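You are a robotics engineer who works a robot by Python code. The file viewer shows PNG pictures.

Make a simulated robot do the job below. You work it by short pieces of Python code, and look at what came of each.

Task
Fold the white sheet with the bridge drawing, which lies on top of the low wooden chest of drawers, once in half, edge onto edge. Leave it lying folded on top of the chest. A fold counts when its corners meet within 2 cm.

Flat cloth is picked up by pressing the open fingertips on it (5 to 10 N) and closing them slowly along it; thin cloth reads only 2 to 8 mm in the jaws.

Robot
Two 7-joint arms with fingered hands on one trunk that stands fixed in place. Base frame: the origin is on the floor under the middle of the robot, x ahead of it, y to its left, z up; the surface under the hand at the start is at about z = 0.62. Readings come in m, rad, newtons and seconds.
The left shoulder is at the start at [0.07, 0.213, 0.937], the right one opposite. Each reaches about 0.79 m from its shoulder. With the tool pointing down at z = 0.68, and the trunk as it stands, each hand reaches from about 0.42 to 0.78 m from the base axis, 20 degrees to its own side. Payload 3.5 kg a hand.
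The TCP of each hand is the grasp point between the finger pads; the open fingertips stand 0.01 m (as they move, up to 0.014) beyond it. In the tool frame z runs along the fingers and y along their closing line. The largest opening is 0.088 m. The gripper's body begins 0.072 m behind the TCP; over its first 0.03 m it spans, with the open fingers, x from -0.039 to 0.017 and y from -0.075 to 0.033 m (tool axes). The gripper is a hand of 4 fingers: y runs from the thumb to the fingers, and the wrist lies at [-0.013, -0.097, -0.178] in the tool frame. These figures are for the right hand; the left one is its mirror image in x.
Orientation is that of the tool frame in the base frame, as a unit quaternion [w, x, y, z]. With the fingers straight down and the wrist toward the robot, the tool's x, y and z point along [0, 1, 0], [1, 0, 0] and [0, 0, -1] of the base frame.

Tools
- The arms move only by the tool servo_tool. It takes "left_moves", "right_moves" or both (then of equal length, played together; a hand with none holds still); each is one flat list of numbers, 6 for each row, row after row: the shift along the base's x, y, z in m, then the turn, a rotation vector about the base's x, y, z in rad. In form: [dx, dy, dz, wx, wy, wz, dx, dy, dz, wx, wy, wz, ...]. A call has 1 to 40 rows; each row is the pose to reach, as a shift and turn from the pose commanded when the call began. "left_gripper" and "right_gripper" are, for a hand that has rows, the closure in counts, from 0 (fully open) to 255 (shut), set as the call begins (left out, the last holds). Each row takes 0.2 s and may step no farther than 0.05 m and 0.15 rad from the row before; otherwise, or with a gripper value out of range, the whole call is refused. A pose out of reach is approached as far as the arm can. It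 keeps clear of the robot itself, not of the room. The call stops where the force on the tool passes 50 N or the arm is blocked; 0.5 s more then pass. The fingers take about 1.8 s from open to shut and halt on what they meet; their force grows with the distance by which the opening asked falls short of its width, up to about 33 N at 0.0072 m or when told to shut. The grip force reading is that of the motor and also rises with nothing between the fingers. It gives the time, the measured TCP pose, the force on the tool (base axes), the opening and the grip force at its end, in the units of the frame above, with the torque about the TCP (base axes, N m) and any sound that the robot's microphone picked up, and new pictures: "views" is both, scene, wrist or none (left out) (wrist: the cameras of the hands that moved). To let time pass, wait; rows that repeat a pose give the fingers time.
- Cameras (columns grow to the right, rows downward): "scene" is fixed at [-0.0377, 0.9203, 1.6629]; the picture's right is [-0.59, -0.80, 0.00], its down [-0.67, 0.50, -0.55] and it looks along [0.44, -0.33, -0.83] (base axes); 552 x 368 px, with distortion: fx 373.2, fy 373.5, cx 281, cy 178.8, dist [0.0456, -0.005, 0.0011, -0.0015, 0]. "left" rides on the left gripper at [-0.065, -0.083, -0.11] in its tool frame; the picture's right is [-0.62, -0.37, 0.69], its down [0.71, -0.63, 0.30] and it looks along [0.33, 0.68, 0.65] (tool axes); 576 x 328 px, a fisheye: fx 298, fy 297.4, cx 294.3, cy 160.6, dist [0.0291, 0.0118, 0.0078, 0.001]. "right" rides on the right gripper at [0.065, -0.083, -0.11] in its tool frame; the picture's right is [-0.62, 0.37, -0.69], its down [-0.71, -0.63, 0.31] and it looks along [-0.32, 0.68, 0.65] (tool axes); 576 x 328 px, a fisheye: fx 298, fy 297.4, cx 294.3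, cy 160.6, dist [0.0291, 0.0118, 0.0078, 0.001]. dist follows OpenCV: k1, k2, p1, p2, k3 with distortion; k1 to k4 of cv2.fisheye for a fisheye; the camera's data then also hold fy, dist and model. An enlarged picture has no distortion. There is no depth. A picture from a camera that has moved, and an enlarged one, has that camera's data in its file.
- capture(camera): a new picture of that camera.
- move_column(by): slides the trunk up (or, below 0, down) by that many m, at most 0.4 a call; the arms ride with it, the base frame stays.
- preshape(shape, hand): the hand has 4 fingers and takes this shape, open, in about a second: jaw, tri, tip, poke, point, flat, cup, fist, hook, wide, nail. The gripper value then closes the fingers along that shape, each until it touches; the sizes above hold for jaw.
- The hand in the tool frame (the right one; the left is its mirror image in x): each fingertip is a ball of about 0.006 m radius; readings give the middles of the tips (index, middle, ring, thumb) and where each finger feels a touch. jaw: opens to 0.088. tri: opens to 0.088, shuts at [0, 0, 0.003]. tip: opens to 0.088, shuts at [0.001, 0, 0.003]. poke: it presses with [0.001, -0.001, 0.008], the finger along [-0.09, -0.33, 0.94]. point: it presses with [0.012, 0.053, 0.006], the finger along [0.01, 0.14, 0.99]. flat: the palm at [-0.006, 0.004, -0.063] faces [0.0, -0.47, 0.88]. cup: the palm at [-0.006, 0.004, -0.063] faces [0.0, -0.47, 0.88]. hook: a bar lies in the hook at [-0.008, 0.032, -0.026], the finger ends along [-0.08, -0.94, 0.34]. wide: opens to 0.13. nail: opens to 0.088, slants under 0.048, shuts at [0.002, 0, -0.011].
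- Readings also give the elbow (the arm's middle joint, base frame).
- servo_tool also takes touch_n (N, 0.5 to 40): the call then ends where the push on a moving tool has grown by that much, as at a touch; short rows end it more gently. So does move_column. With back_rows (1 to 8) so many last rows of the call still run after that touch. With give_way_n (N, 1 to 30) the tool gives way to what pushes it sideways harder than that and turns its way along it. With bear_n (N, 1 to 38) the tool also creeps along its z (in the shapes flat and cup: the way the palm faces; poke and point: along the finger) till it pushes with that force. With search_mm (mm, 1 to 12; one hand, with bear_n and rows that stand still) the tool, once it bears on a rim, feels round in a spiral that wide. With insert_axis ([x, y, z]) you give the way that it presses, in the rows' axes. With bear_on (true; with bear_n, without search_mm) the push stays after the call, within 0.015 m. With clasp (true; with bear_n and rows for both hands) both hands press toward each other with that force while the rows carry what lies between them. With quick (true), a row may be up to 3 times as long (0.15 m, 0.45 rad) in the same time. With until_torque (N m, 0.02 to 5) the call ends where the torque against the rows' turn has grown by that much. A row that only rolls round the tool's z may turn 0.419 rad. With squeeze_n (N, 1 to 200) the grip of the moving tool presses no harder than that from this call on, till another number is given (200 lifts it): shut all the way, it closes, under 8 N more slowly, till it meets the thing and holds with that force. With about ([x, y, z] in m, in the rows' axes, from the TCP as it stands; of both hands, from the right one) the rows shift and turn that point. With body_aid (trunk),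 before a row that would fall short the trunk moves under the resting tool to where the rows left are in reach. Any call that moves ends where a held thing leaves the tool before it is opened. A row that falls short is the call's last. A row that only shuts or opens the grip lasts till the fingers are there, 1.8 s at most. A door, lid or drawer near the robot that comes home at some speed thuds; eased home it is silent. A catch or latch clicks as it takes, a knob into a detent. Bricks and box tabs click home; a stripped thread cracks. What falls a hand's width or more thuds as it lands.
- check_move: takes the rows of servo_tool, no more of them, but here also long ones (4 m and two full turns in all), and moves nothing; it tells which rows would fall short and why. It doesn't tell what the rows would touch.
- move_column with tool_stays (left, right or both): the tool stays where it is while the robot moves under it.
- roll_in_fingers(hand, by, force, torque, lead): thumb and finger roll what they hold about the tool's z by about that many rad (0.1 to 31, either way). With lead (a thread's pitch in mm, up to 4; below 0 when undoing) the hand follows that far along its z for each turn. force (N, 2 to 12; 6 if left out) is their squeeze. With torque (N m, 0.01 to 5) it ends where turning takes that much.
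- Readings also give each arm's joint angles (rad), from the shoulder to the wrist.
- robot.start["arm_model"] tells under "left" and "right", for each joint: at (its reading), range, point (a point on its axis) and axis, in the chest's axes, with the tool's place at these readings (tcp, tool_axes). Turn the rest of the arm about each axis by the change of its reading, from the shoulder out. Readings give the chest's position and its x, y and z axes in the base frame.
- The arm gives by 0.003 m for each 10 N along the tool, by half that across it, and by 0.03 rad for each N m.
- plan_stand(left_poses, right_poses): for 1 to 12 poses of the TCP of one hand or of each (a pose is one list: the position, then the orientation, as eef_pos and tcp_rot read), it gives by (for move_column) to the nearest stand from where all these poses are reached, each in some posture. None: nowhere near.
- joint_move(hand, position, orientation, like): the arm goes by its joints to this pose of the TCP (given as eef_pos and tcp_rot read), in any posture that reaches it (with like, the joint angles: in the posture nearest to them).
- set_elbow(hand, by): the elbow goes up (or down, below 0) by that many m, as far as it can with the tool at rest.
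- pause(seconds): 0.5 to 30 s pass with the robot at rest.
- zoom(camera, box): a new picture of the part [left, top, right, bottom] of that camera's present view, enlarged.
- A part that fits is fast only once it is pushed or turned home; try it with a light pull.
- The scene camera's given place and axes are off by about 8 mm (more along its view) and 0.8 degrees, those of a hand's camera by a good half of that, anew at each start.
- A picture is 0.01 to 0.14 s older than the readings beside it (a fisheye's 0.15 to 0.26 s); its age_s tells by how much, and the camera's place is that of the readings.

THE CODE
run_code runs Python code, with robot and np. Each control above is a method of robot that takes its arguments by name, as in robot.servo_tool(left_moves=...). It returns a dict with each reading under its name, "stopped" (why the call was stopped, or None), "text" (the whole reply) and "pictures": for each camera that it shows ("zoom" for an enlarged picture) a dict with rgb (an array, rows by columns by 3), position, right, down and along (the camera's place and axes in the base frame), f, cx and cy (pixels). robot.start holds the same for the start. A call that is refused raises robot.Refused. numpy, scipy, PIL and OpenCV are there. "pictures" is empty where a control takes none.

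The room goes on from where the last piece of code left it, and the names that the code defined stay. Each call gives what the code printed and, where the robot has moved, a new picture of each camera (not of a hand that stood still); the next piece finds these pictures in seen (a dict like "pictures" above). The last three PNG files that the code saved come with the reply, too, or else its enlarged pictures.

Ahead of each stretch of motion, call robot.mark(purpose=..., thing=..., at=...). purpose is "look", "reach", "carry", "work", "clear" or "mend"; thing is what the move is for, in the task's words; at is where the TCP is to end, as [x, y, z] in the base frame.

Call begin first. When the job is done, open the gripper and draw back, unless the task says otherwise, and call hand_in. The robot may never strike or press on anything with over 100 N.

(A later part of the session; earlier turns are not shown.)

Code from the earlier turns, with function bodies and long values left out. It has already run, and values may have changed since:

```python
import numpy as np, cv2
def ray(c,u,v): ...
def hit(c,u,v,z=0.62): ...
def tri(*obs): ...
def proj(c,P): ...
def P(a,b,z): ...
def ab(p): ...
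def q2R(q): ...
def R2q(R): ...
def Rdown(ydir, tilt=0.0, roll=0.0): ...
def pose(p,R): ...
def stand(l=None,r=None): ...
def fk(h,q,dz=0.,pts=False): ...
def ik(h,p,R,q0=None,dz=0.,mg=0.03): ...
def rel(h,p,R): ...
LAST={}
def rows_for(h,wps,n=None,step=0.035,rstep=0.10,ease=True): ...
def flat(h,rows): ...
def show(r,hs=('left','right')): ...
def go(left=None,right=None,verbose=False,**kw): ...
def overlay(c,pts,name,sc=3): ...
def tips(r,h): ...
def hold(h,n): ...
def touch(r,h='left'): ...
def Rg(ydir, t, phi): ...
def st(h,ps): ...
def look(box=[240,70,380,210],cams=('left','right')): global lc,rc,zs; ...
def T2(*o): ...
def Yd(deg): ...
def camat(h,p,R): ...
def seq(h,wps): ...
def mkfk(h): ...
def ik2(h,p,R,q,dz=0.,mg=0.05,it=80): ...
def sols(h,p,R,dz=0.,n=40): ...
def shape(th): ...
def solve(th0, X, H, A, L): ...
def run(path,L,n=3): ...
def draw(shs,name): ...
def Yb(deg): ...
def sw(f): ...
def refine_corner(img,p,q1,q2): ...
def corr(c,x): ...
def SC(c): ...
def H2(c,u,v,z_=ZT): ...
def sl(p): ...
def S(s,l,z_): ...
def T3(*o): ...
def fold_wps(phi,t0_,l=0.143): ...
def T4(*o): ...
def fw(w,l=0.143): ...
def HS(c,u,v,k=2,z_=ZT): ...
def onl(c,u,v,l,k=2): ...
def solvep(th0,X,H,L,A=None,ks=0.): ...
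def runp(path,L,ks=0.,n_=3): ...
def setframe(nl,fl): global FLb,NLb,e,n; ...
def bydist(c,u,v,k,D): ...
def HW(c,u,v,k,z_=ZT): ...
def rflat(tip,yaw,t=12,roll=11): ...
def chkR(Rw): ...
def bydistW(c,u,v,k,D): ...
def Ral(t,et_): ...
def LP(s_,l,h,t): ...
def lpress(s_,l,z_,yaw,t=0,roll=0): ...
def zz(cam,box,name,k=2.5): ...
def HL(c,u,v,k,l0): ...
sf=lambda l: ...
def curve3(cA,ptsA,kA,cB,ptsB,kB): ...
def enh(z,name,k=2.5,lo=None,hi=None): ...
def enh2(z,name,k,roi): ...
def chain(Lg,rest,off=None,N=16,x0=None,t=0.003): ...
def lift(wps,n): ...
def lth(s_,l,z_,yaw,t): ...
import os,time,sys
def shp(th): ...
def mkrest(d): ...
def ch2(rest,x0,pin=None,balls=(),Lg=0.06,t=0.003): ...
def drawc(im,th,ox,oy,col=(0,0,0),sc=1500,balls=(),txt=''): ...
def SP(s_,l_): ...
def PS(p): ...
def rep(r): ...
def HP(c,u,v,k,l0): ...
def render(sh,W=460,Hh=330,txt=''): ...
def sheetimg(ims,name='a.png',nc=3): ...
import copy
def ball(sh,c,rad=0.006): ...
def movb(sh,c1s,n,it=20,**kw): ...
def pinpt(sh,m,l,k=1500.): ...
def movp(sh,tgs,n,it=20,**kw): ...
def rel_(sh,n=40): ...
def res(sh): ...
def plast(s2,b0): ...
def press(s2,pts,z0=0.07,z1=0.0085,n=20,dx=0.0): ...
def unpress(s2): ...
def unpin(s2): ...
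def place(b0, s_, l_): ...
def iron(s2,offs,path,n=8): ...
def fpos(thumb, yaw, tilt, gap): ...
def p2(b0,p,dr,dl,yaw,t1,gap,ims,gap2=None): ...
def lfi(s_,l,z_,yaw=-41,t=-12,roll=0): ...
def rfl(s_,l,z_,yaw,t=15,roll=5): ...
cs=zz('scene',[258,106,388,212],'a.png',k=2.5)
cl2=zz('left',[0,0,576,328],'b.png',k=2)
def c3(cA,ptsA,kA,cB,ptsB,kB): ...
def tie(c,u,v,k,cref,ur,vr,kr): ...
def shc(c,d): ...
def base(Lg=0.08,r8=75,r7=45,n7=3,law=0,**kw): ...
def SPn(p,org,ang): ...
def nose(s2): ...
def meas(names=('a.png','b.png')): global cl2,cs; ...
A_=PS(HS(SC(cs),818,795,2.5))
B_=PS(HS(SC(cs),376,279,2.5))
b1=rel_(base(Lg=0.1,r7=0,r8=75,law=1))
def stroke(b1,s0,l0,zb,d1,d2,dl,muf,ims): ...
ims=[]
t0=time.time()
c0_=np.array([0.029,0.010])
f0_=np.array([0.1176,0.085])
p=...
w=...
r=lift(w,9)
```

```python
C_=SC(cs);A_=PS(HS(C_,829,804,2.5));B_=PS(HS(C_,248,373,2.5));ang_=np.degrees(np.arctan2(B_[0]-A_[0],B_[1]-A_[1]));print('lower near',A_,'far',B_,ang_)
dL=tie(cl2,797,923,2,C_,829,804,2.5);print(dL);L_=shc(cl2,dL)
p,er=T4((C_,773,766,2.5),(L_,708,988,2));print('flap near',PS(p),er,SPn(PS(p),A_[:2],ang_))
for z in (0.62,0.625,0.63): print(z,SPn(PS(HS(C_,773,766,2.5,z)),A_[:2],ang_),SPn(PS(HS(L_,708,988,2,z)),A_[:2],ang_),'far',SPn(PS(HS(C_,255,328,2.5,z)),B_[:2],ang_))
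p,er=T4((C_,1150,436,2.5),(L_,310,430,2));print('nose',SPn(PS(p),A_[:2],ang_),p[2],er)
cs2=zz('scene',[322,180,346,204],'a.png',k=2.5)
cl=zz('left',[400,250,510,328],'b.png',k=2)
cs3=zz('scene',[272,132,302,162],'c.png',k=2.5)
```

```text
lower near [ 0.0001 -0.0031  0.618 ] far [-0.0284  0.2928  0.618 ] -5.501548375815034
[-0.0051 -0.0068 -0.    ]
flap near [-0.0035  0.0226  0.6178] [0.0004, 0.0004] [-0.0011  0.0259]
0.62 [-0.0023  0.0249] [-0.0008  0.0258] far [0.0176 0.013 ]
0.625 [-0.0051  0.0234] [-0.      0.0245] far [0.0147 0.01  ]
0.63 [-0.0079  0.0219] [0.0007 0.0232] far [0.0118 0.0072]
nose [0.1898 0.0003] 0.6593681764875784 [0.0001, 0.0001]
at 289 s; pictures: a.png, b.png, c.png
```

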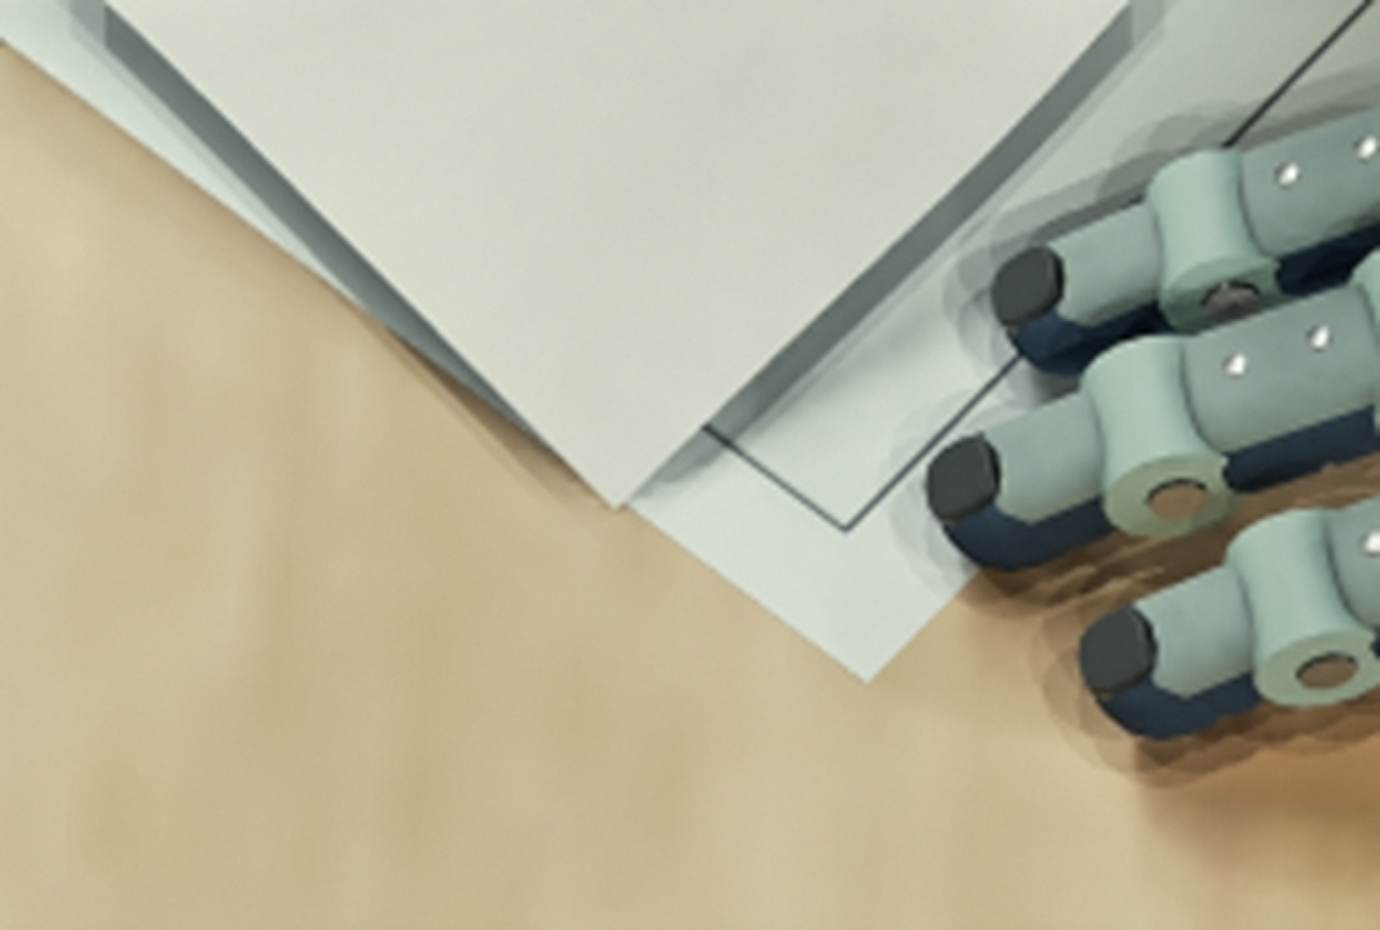

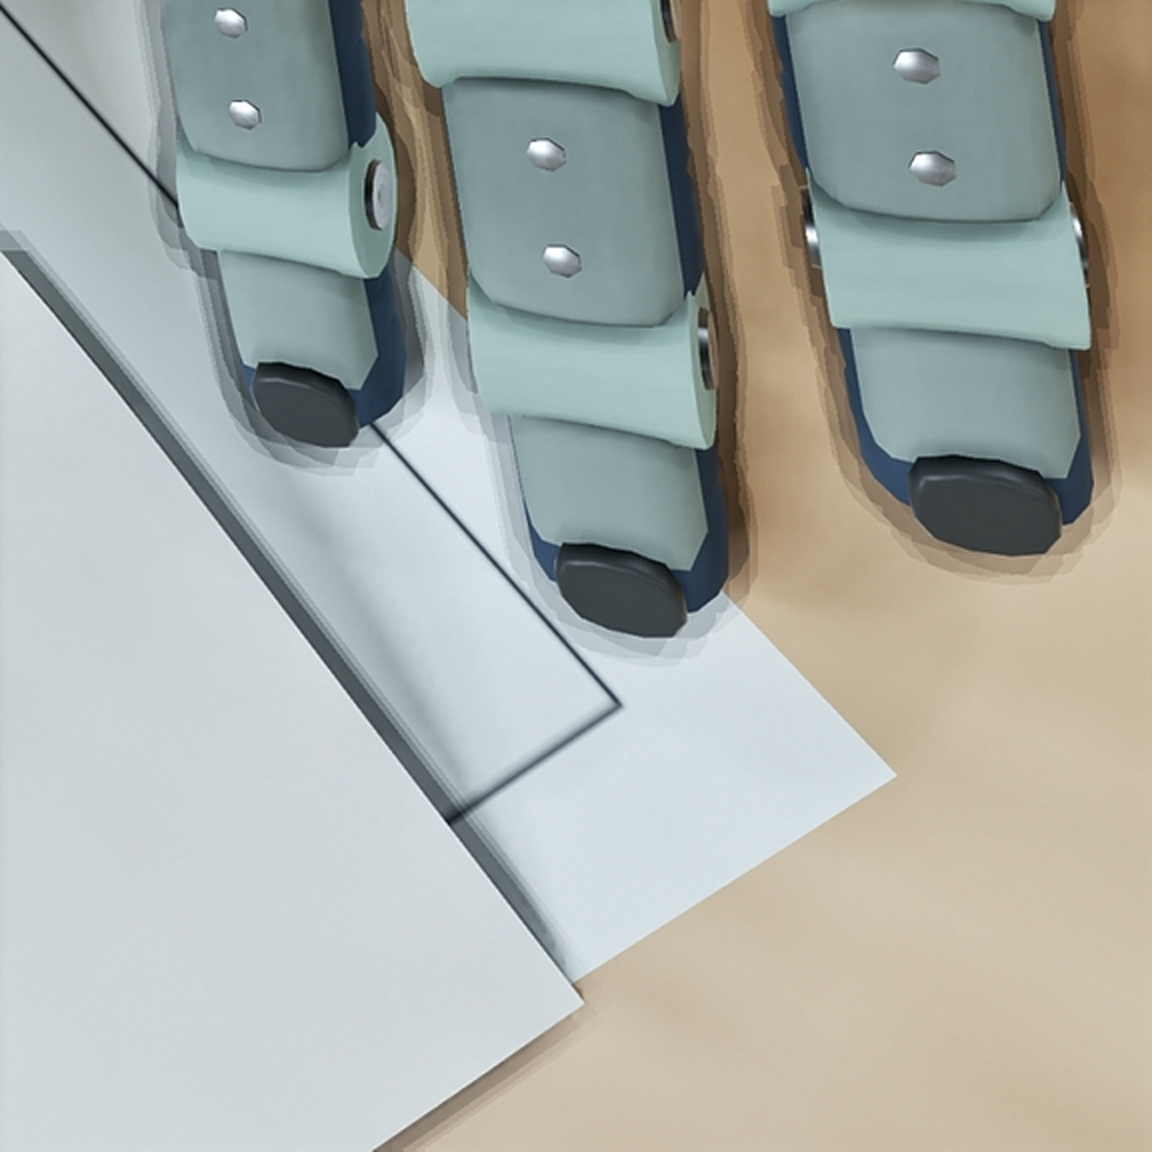

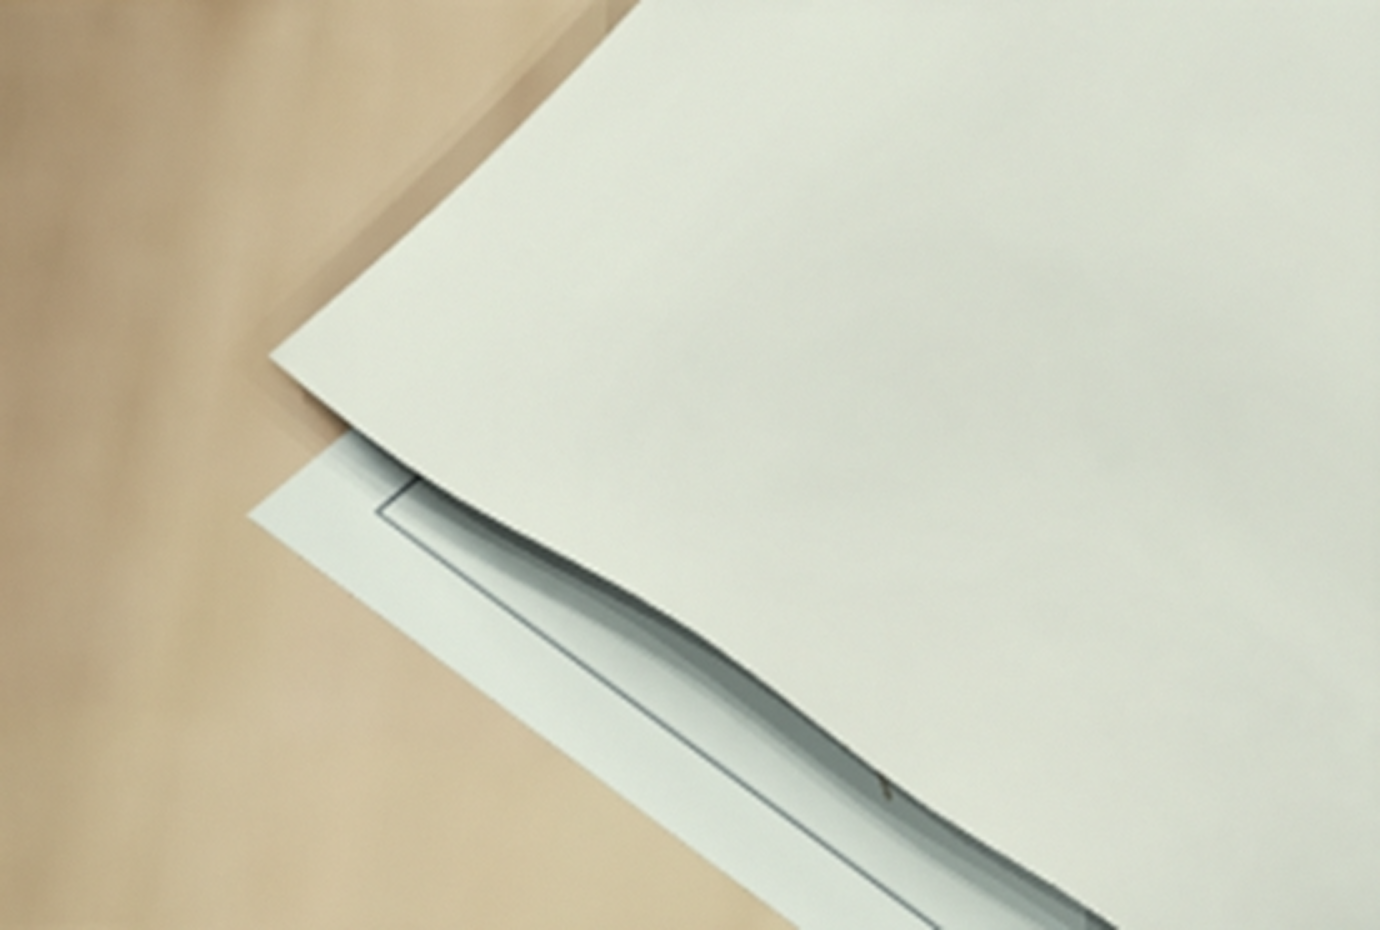

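```python
print('scene thumb',PS(HS(C_,873,563,2.5,0.6806)),'kin',PS(sl(tips(LAST,'left')[3])))
print('scene ring',PS(HS(C_,868,719,2.5,0.6278)),'Lcam ring',PS(HS(cl2,630,808,2,0.6278)),'kin',PS(sl(tips(LAST,'right')[2])))
print('Lcam own tips',[PS(HS(cl2,u,v,2,z)) for u,v,z in [(336,603,0.6708),(305,636,0.6699),(270,662,0.6725),(420,780,0.6806)]],[PS(sl(t)) for t in tips(LAST,'left')])
def projz(c,p,k):
    d=np.array(p)-c['position'];return ((np.dot(d,c['right'])/np.dot(d,c['along'])*c['f']+c['cx']+0.5)*k-0.5,(np.dot(d,c['down'])/np.dot(d,c['along'])*c['f']+c['cy']+0.5)*k-0.5)
print([np.round(projz(cl2,t,2)) for t in tips(LAST,'left')],[np.round(projz(C_,t,2.5)) for t in tips(LAST,'left')])
for uv in [(310,430),(345,485),(400,550),(450,610),(475,660),(495,715),(540,770),(620,880)]:
    print(uv,[SPn(PS(HS(L_,*uv,2,z)),A_[:2],ang_).round(4) for z in (0.625,0.635,0.65)])
```

```text
scene thumb [0.0532 0.0364 0.6806] kin [0.0591 0.0439 0.6806]
scene ring [0.0325 0.0096 0.6278] Lcam ring [0.0292 0.0158 0.6278] kin [0.0369 0.0132 0.6278]
Lcam own tips [array([0.1097, 0.0418, 0.6708]), array([0.1088, 0.0565, 0.6699]), array([0.1085, 0.0702, 0.6725]), array([0.0526, 0.0409, 0.6806])] [array([0.1153, 0.0415, 0.6708]), array([0.114 , 0.0566, 0.6699]), array([0.1136, 0.0701, 0.6725]), array([0.0591, 0.0439, 0.6806])]
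[array([329., 589.]), array([298., 623.]), array([265., 649.]), array([396., 761.])] [array([974., 480.]), array([941., 459.]), array([915., 434.]), array([869., 542.])]
(310, 430) [array([0.2286, 0.0053]), array([0.2173, 0.0039]), array([0.2004, 0.0018])]
(345, 485) [array([0.1892, 0.0101]), array([0.1801, 0.0085]), array([0.1666, 0.0059])]
(400, 550) [array([0.1459, 0.0109]), array([0.1393, 0.0091]), array([0.1294, 0.0065])]
(450, 610) [array([0.1137, 0.0115]), array([0.1088, 0.0098]), array([0.1017, 0.0072])]
(475, 660) [array([0.0947, 0.0163]), array([0.0909, 0.0143]), array([0.0853, 0.0112])]
(495, 715) [array([0.0773, 0.0228]), array([0.0746, 0.0203]), array([0.0704, 0.0167])]
(540, 770) [array([0.0573, 0.0227]), array([0.0557, 0.0204]), array([0.0532, 0.0168])]
(620, 880) [array([0.0257, 0.0248]), array([0.0258, 0.0222]), array([0.026 , 0.0184])]
at 289 s; pictures: none, as the robot has not moved
```

```python
ORG=np.array(SP(0.005,0.002));ANG=1.9
def SP(s_,l_):
    a=np.radians(ANG);return (ORG[0]+s_*np.cos(a)+l_*np.sin(a),ORG[1]-s_*np.sin(a)+l_*np.cos(a))
def PS(p):
    a=np.radians(ANG);d=np.array(p[:2])-ORG;return np.round([d[0]*np.cos(a)-d[1]*np.sin(a),d[0]*np.sin(a)+d[1]*np.cos(a)]+list(p[2:]),4)
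DS=S(0.005,0.0045,0)-S(0,0,0)
def SK(c): return shc(SC(c),DS)
print(ORG,PS(HS(SK(cs),829,804,2.5)),PS(HS(SK(cs),248,373,2.5)))
YW=-35.6
w=[lfi(0.116,0.038,0.650,yaw=YW,t=-8,roll=-5),lfi(0.119,0.036,0.634,yaw=YW,t=-8,roll=-5),lfi(0.130,0.036,0.6325,yaw=YW,t=-8,roll=-5),lfi(0.150,0.036,0.6325,yaw=YW,t=-8,roll=-5)]
robot.mark(purpose='mend',thing='white sheet: roll the fold so the corners meet',at=list(w[-1][0]))
r=go(left=rows_for('left',w,n=14));rep(r)
meas()
```

```text
[0.0432 0.0033] [-0.0005  0.0001  0.618 ] [-0.0005  0.2974  0.618 ]
t 292.7 stopped: None
left ab [0.106  0.0081 0.6371] F [-0.3, 0.2, -0.7] w 0.0437 g 0.1 q [2.185, 0.246, -0.443, 1.84, -0.782, -0.457, -1.541]
None L [array([0.1482, 0.0219, 0.6301]), array([0.1478, 0.0366, 0.6287]), array([0.1488, 0.0505, 0.6318]), array([0.0923, 0.0289, 0.6397])] R [array([0.0139, 0.0001, 0.6257]), array([0.0318, 0.007 , 0.626 ])]
['left_ft_force: [-0.3, 0.2, -0.7]', 'right_ft_force: [-0.8, -2.0, 7.1]', 'right_still pressing with: 7']
at 293 s; pictures: scene, left, a.png, b.png
```

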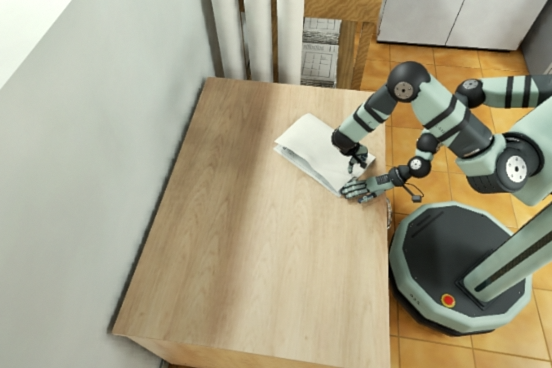

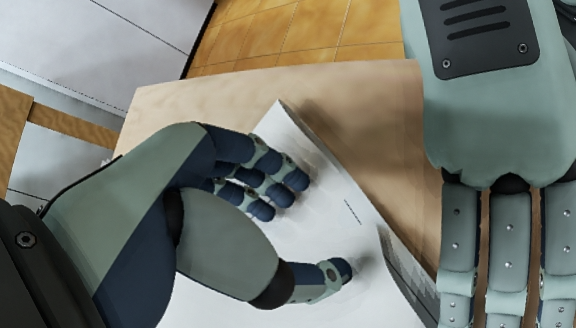

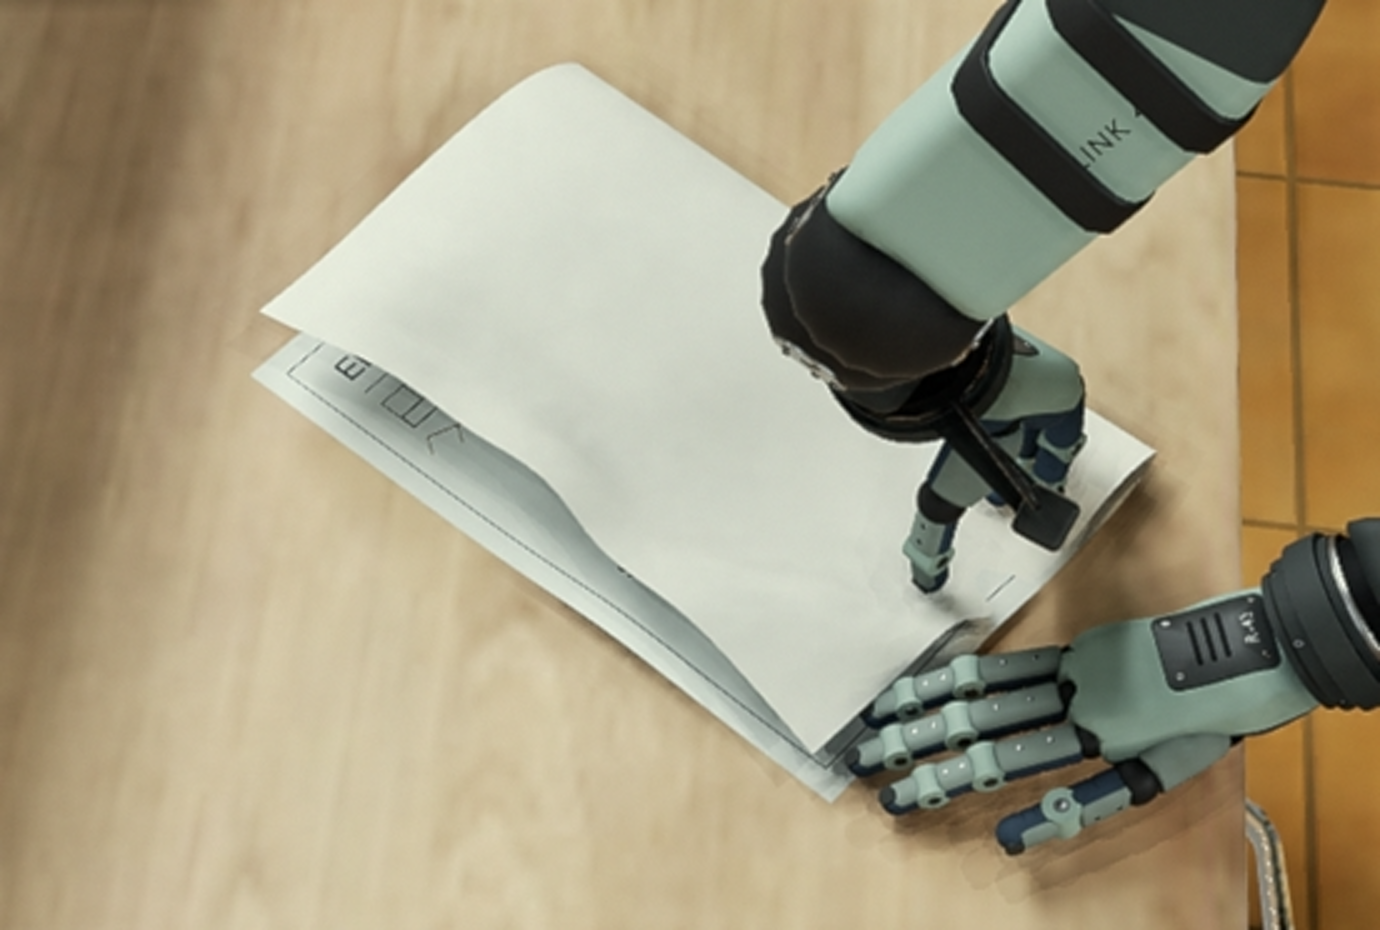

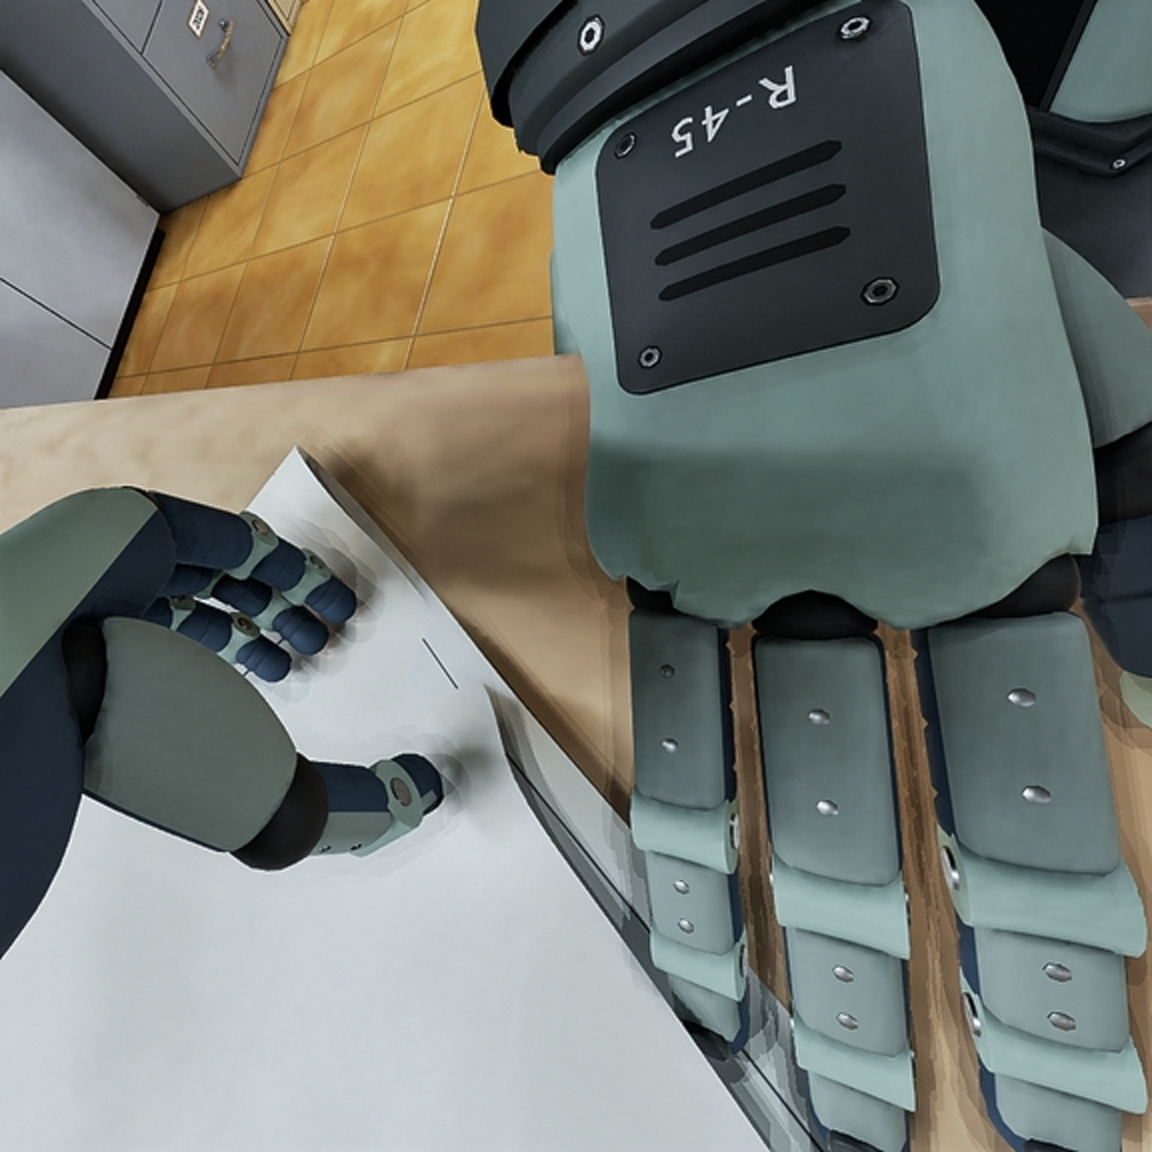

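```python
C_=SK(cs)
print('lower',PS(HS(C_,831,802,2.5)),PS(HS(C_,251,376,2.5)))
print('flap near',[PS(HS(C_,815,754,2.5,z)) for z in (0.62,0.63)],'far',[PS(HS(C_,260,311,2.5,z)) for z in (0.62,0.635)])
L_=shc(cl2,S(0.005,-0.002,0)-S(0,0,0))
p,er=T4((C_,1155,454,2.5),(L_,297,446,2));print('nose',PS(p),er,HP(C_,1155,454,2.5,0.0))
cs2=zz('scene',[345,148,377,180],'a.png',k=2.5)
cl=zz('left',[250,70,410,250],'b.png',k=2)
cr=zz('right',[330,150,576,328],'c.png',k=2)
```

```text
lower [0.0006 0.0001 0.618 ] [-0.0008  0.2954  0.618 ]
flap near [array([0.0119, 0.0168, 0.62  ]), array([0.0062, 0.0138, 0.63  ])] far [array([0.025 , 0.3149, 0.62  ]), array([0.0162, 0.3062, 0.635 ])]
nose [0.2039 0.0011 0.6323] [0.0006, 0.0006] [0.1997 0.     0.6379]
at 293 s; pictures: a.png, b.png, c.png
```

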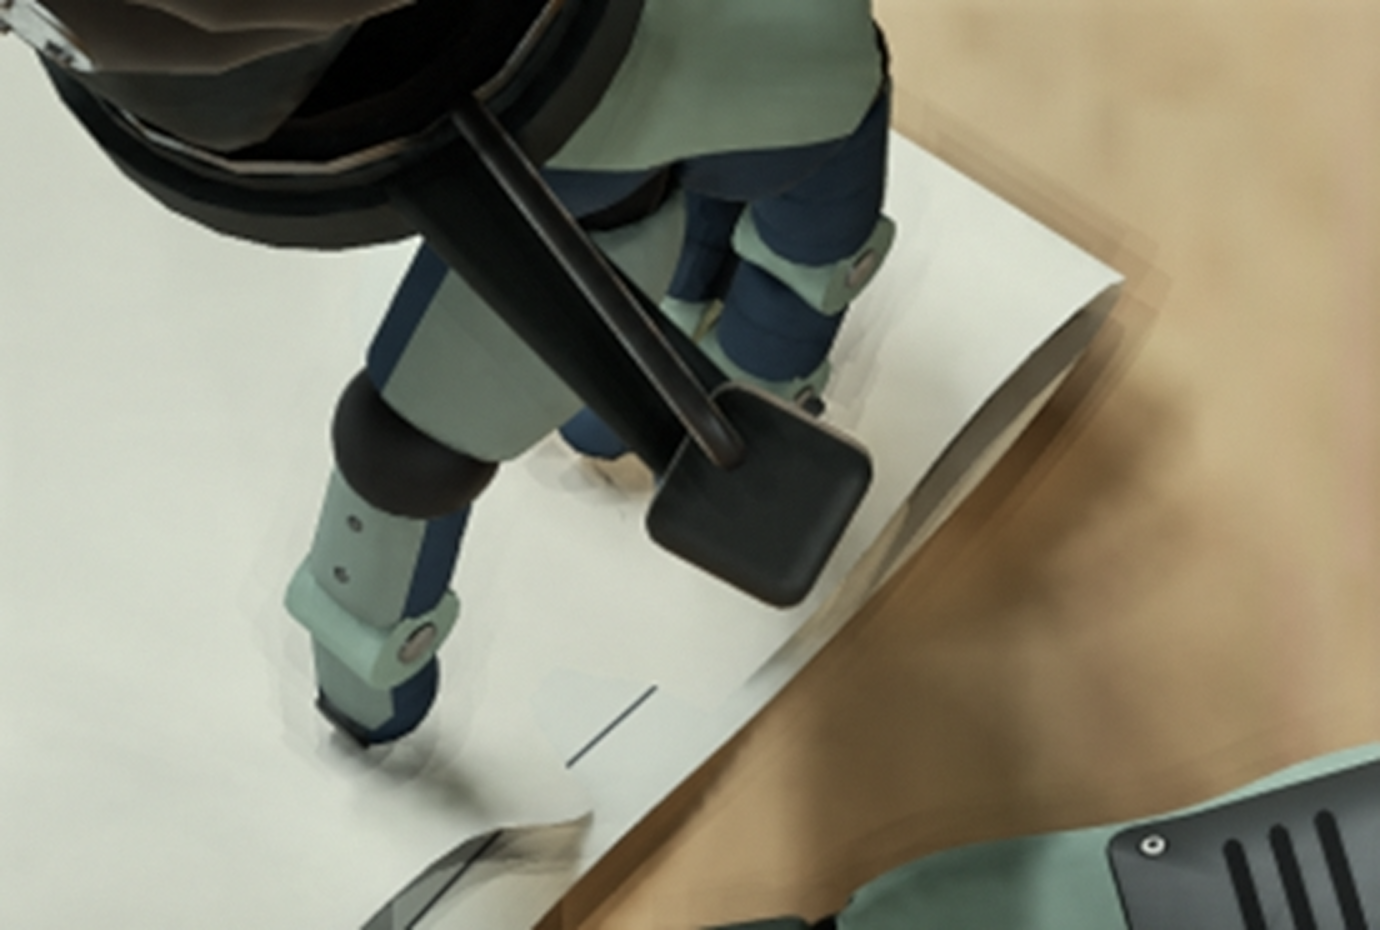

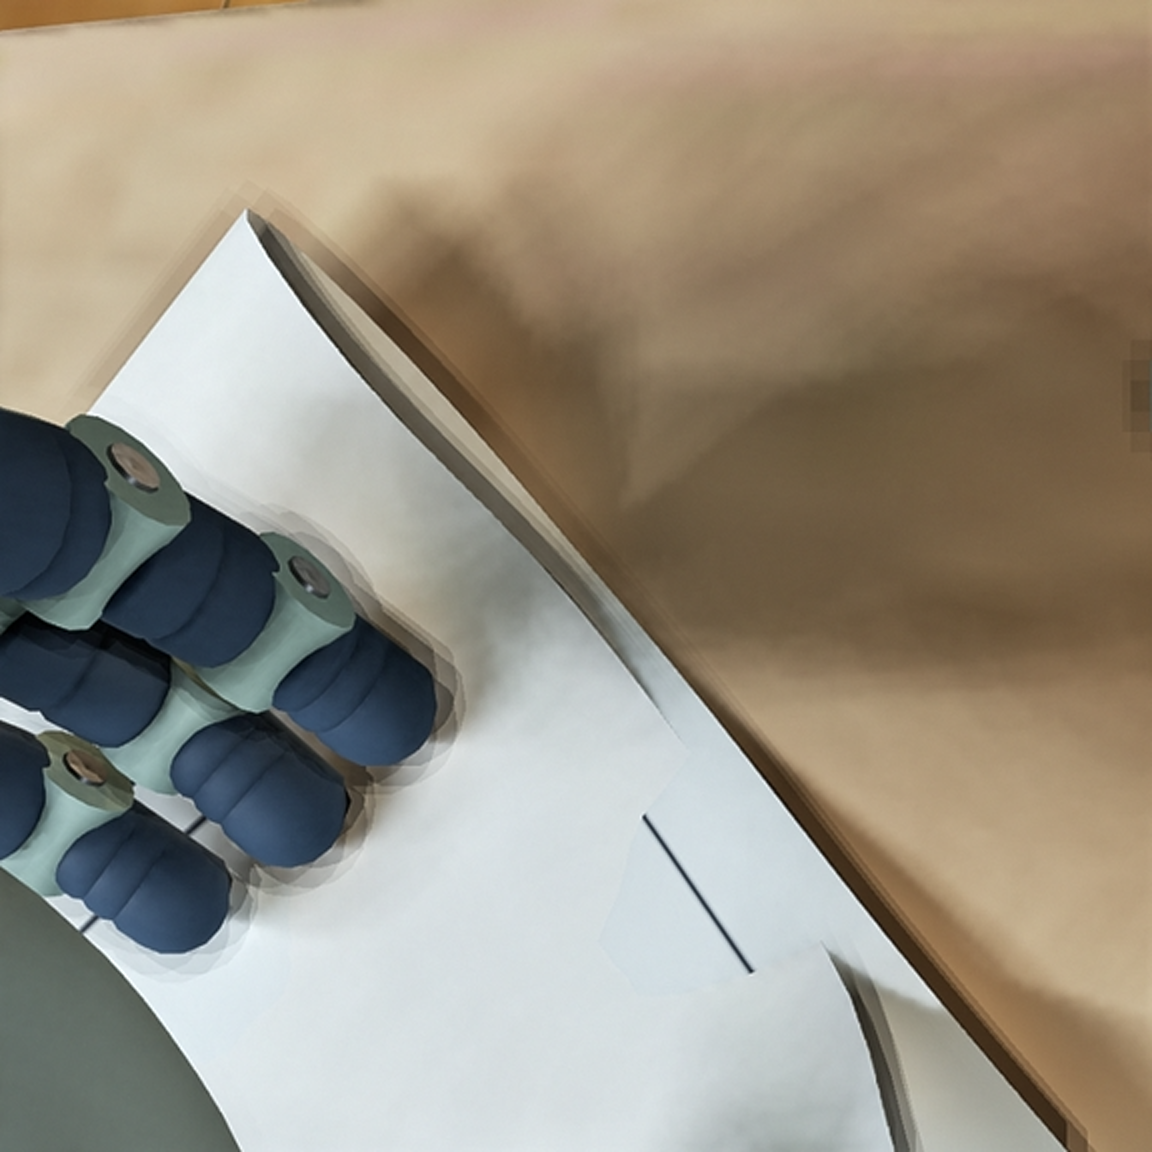

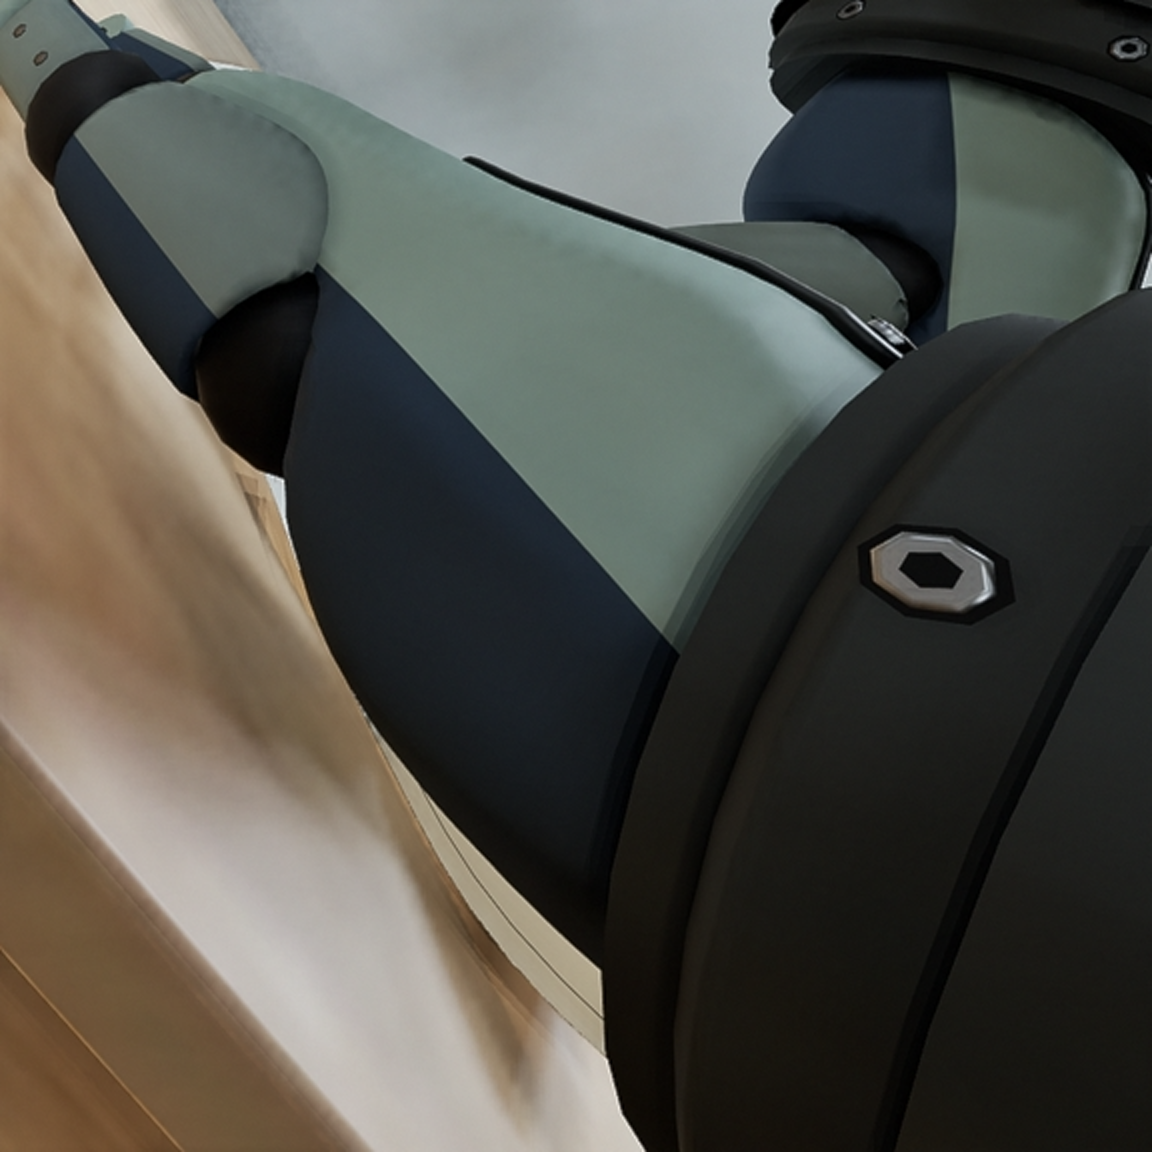

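```python
w=[lfi(0.174,0.037,0.628,yaw=YW,t=-8,roll=-5)]
robot.mark(purpose='mend',thing='white sheet: roll the fold so the corners meet',at=list(w[-1][0]))
r=go(left=hold('left',3)+rows_for('left',w,n=8),bear_n=3.5,insert_axis=[0,0,-1]);rep(r)
meas()
cl=zz('left',[250,70,410,250],'c.png',k=2)
```

```text
t 295.7 stopped: None
left ab [ 0.1253 -0.0047  0.6344] F [-1.5, 3.8, 6.1] w 0.0444 g 0.1 q [2.178, 0.206, -0.394, 1.852, -0.761, -0.419, -1.499]
None L [array([0.1741, 0.0232, 0.6275]), array([0.1705, 0.038 , 0.6265]), array([0.1717, 0.0516, 0.629 ]), array([0.1166, 0.0297, 0.6362])] R [array([0.0171, 0.0022, 0.6252]), array([0.0335, 0.008 , 0.6252])]
['left_ft_force: [-1.5, 3.8, 6.1]', 'right_ft_force: [0.2, -4.9, 8.6]', 'right_still pressing with: 7']
at 297 s; pictures: scene, left, a.png, b.png, c.png
```

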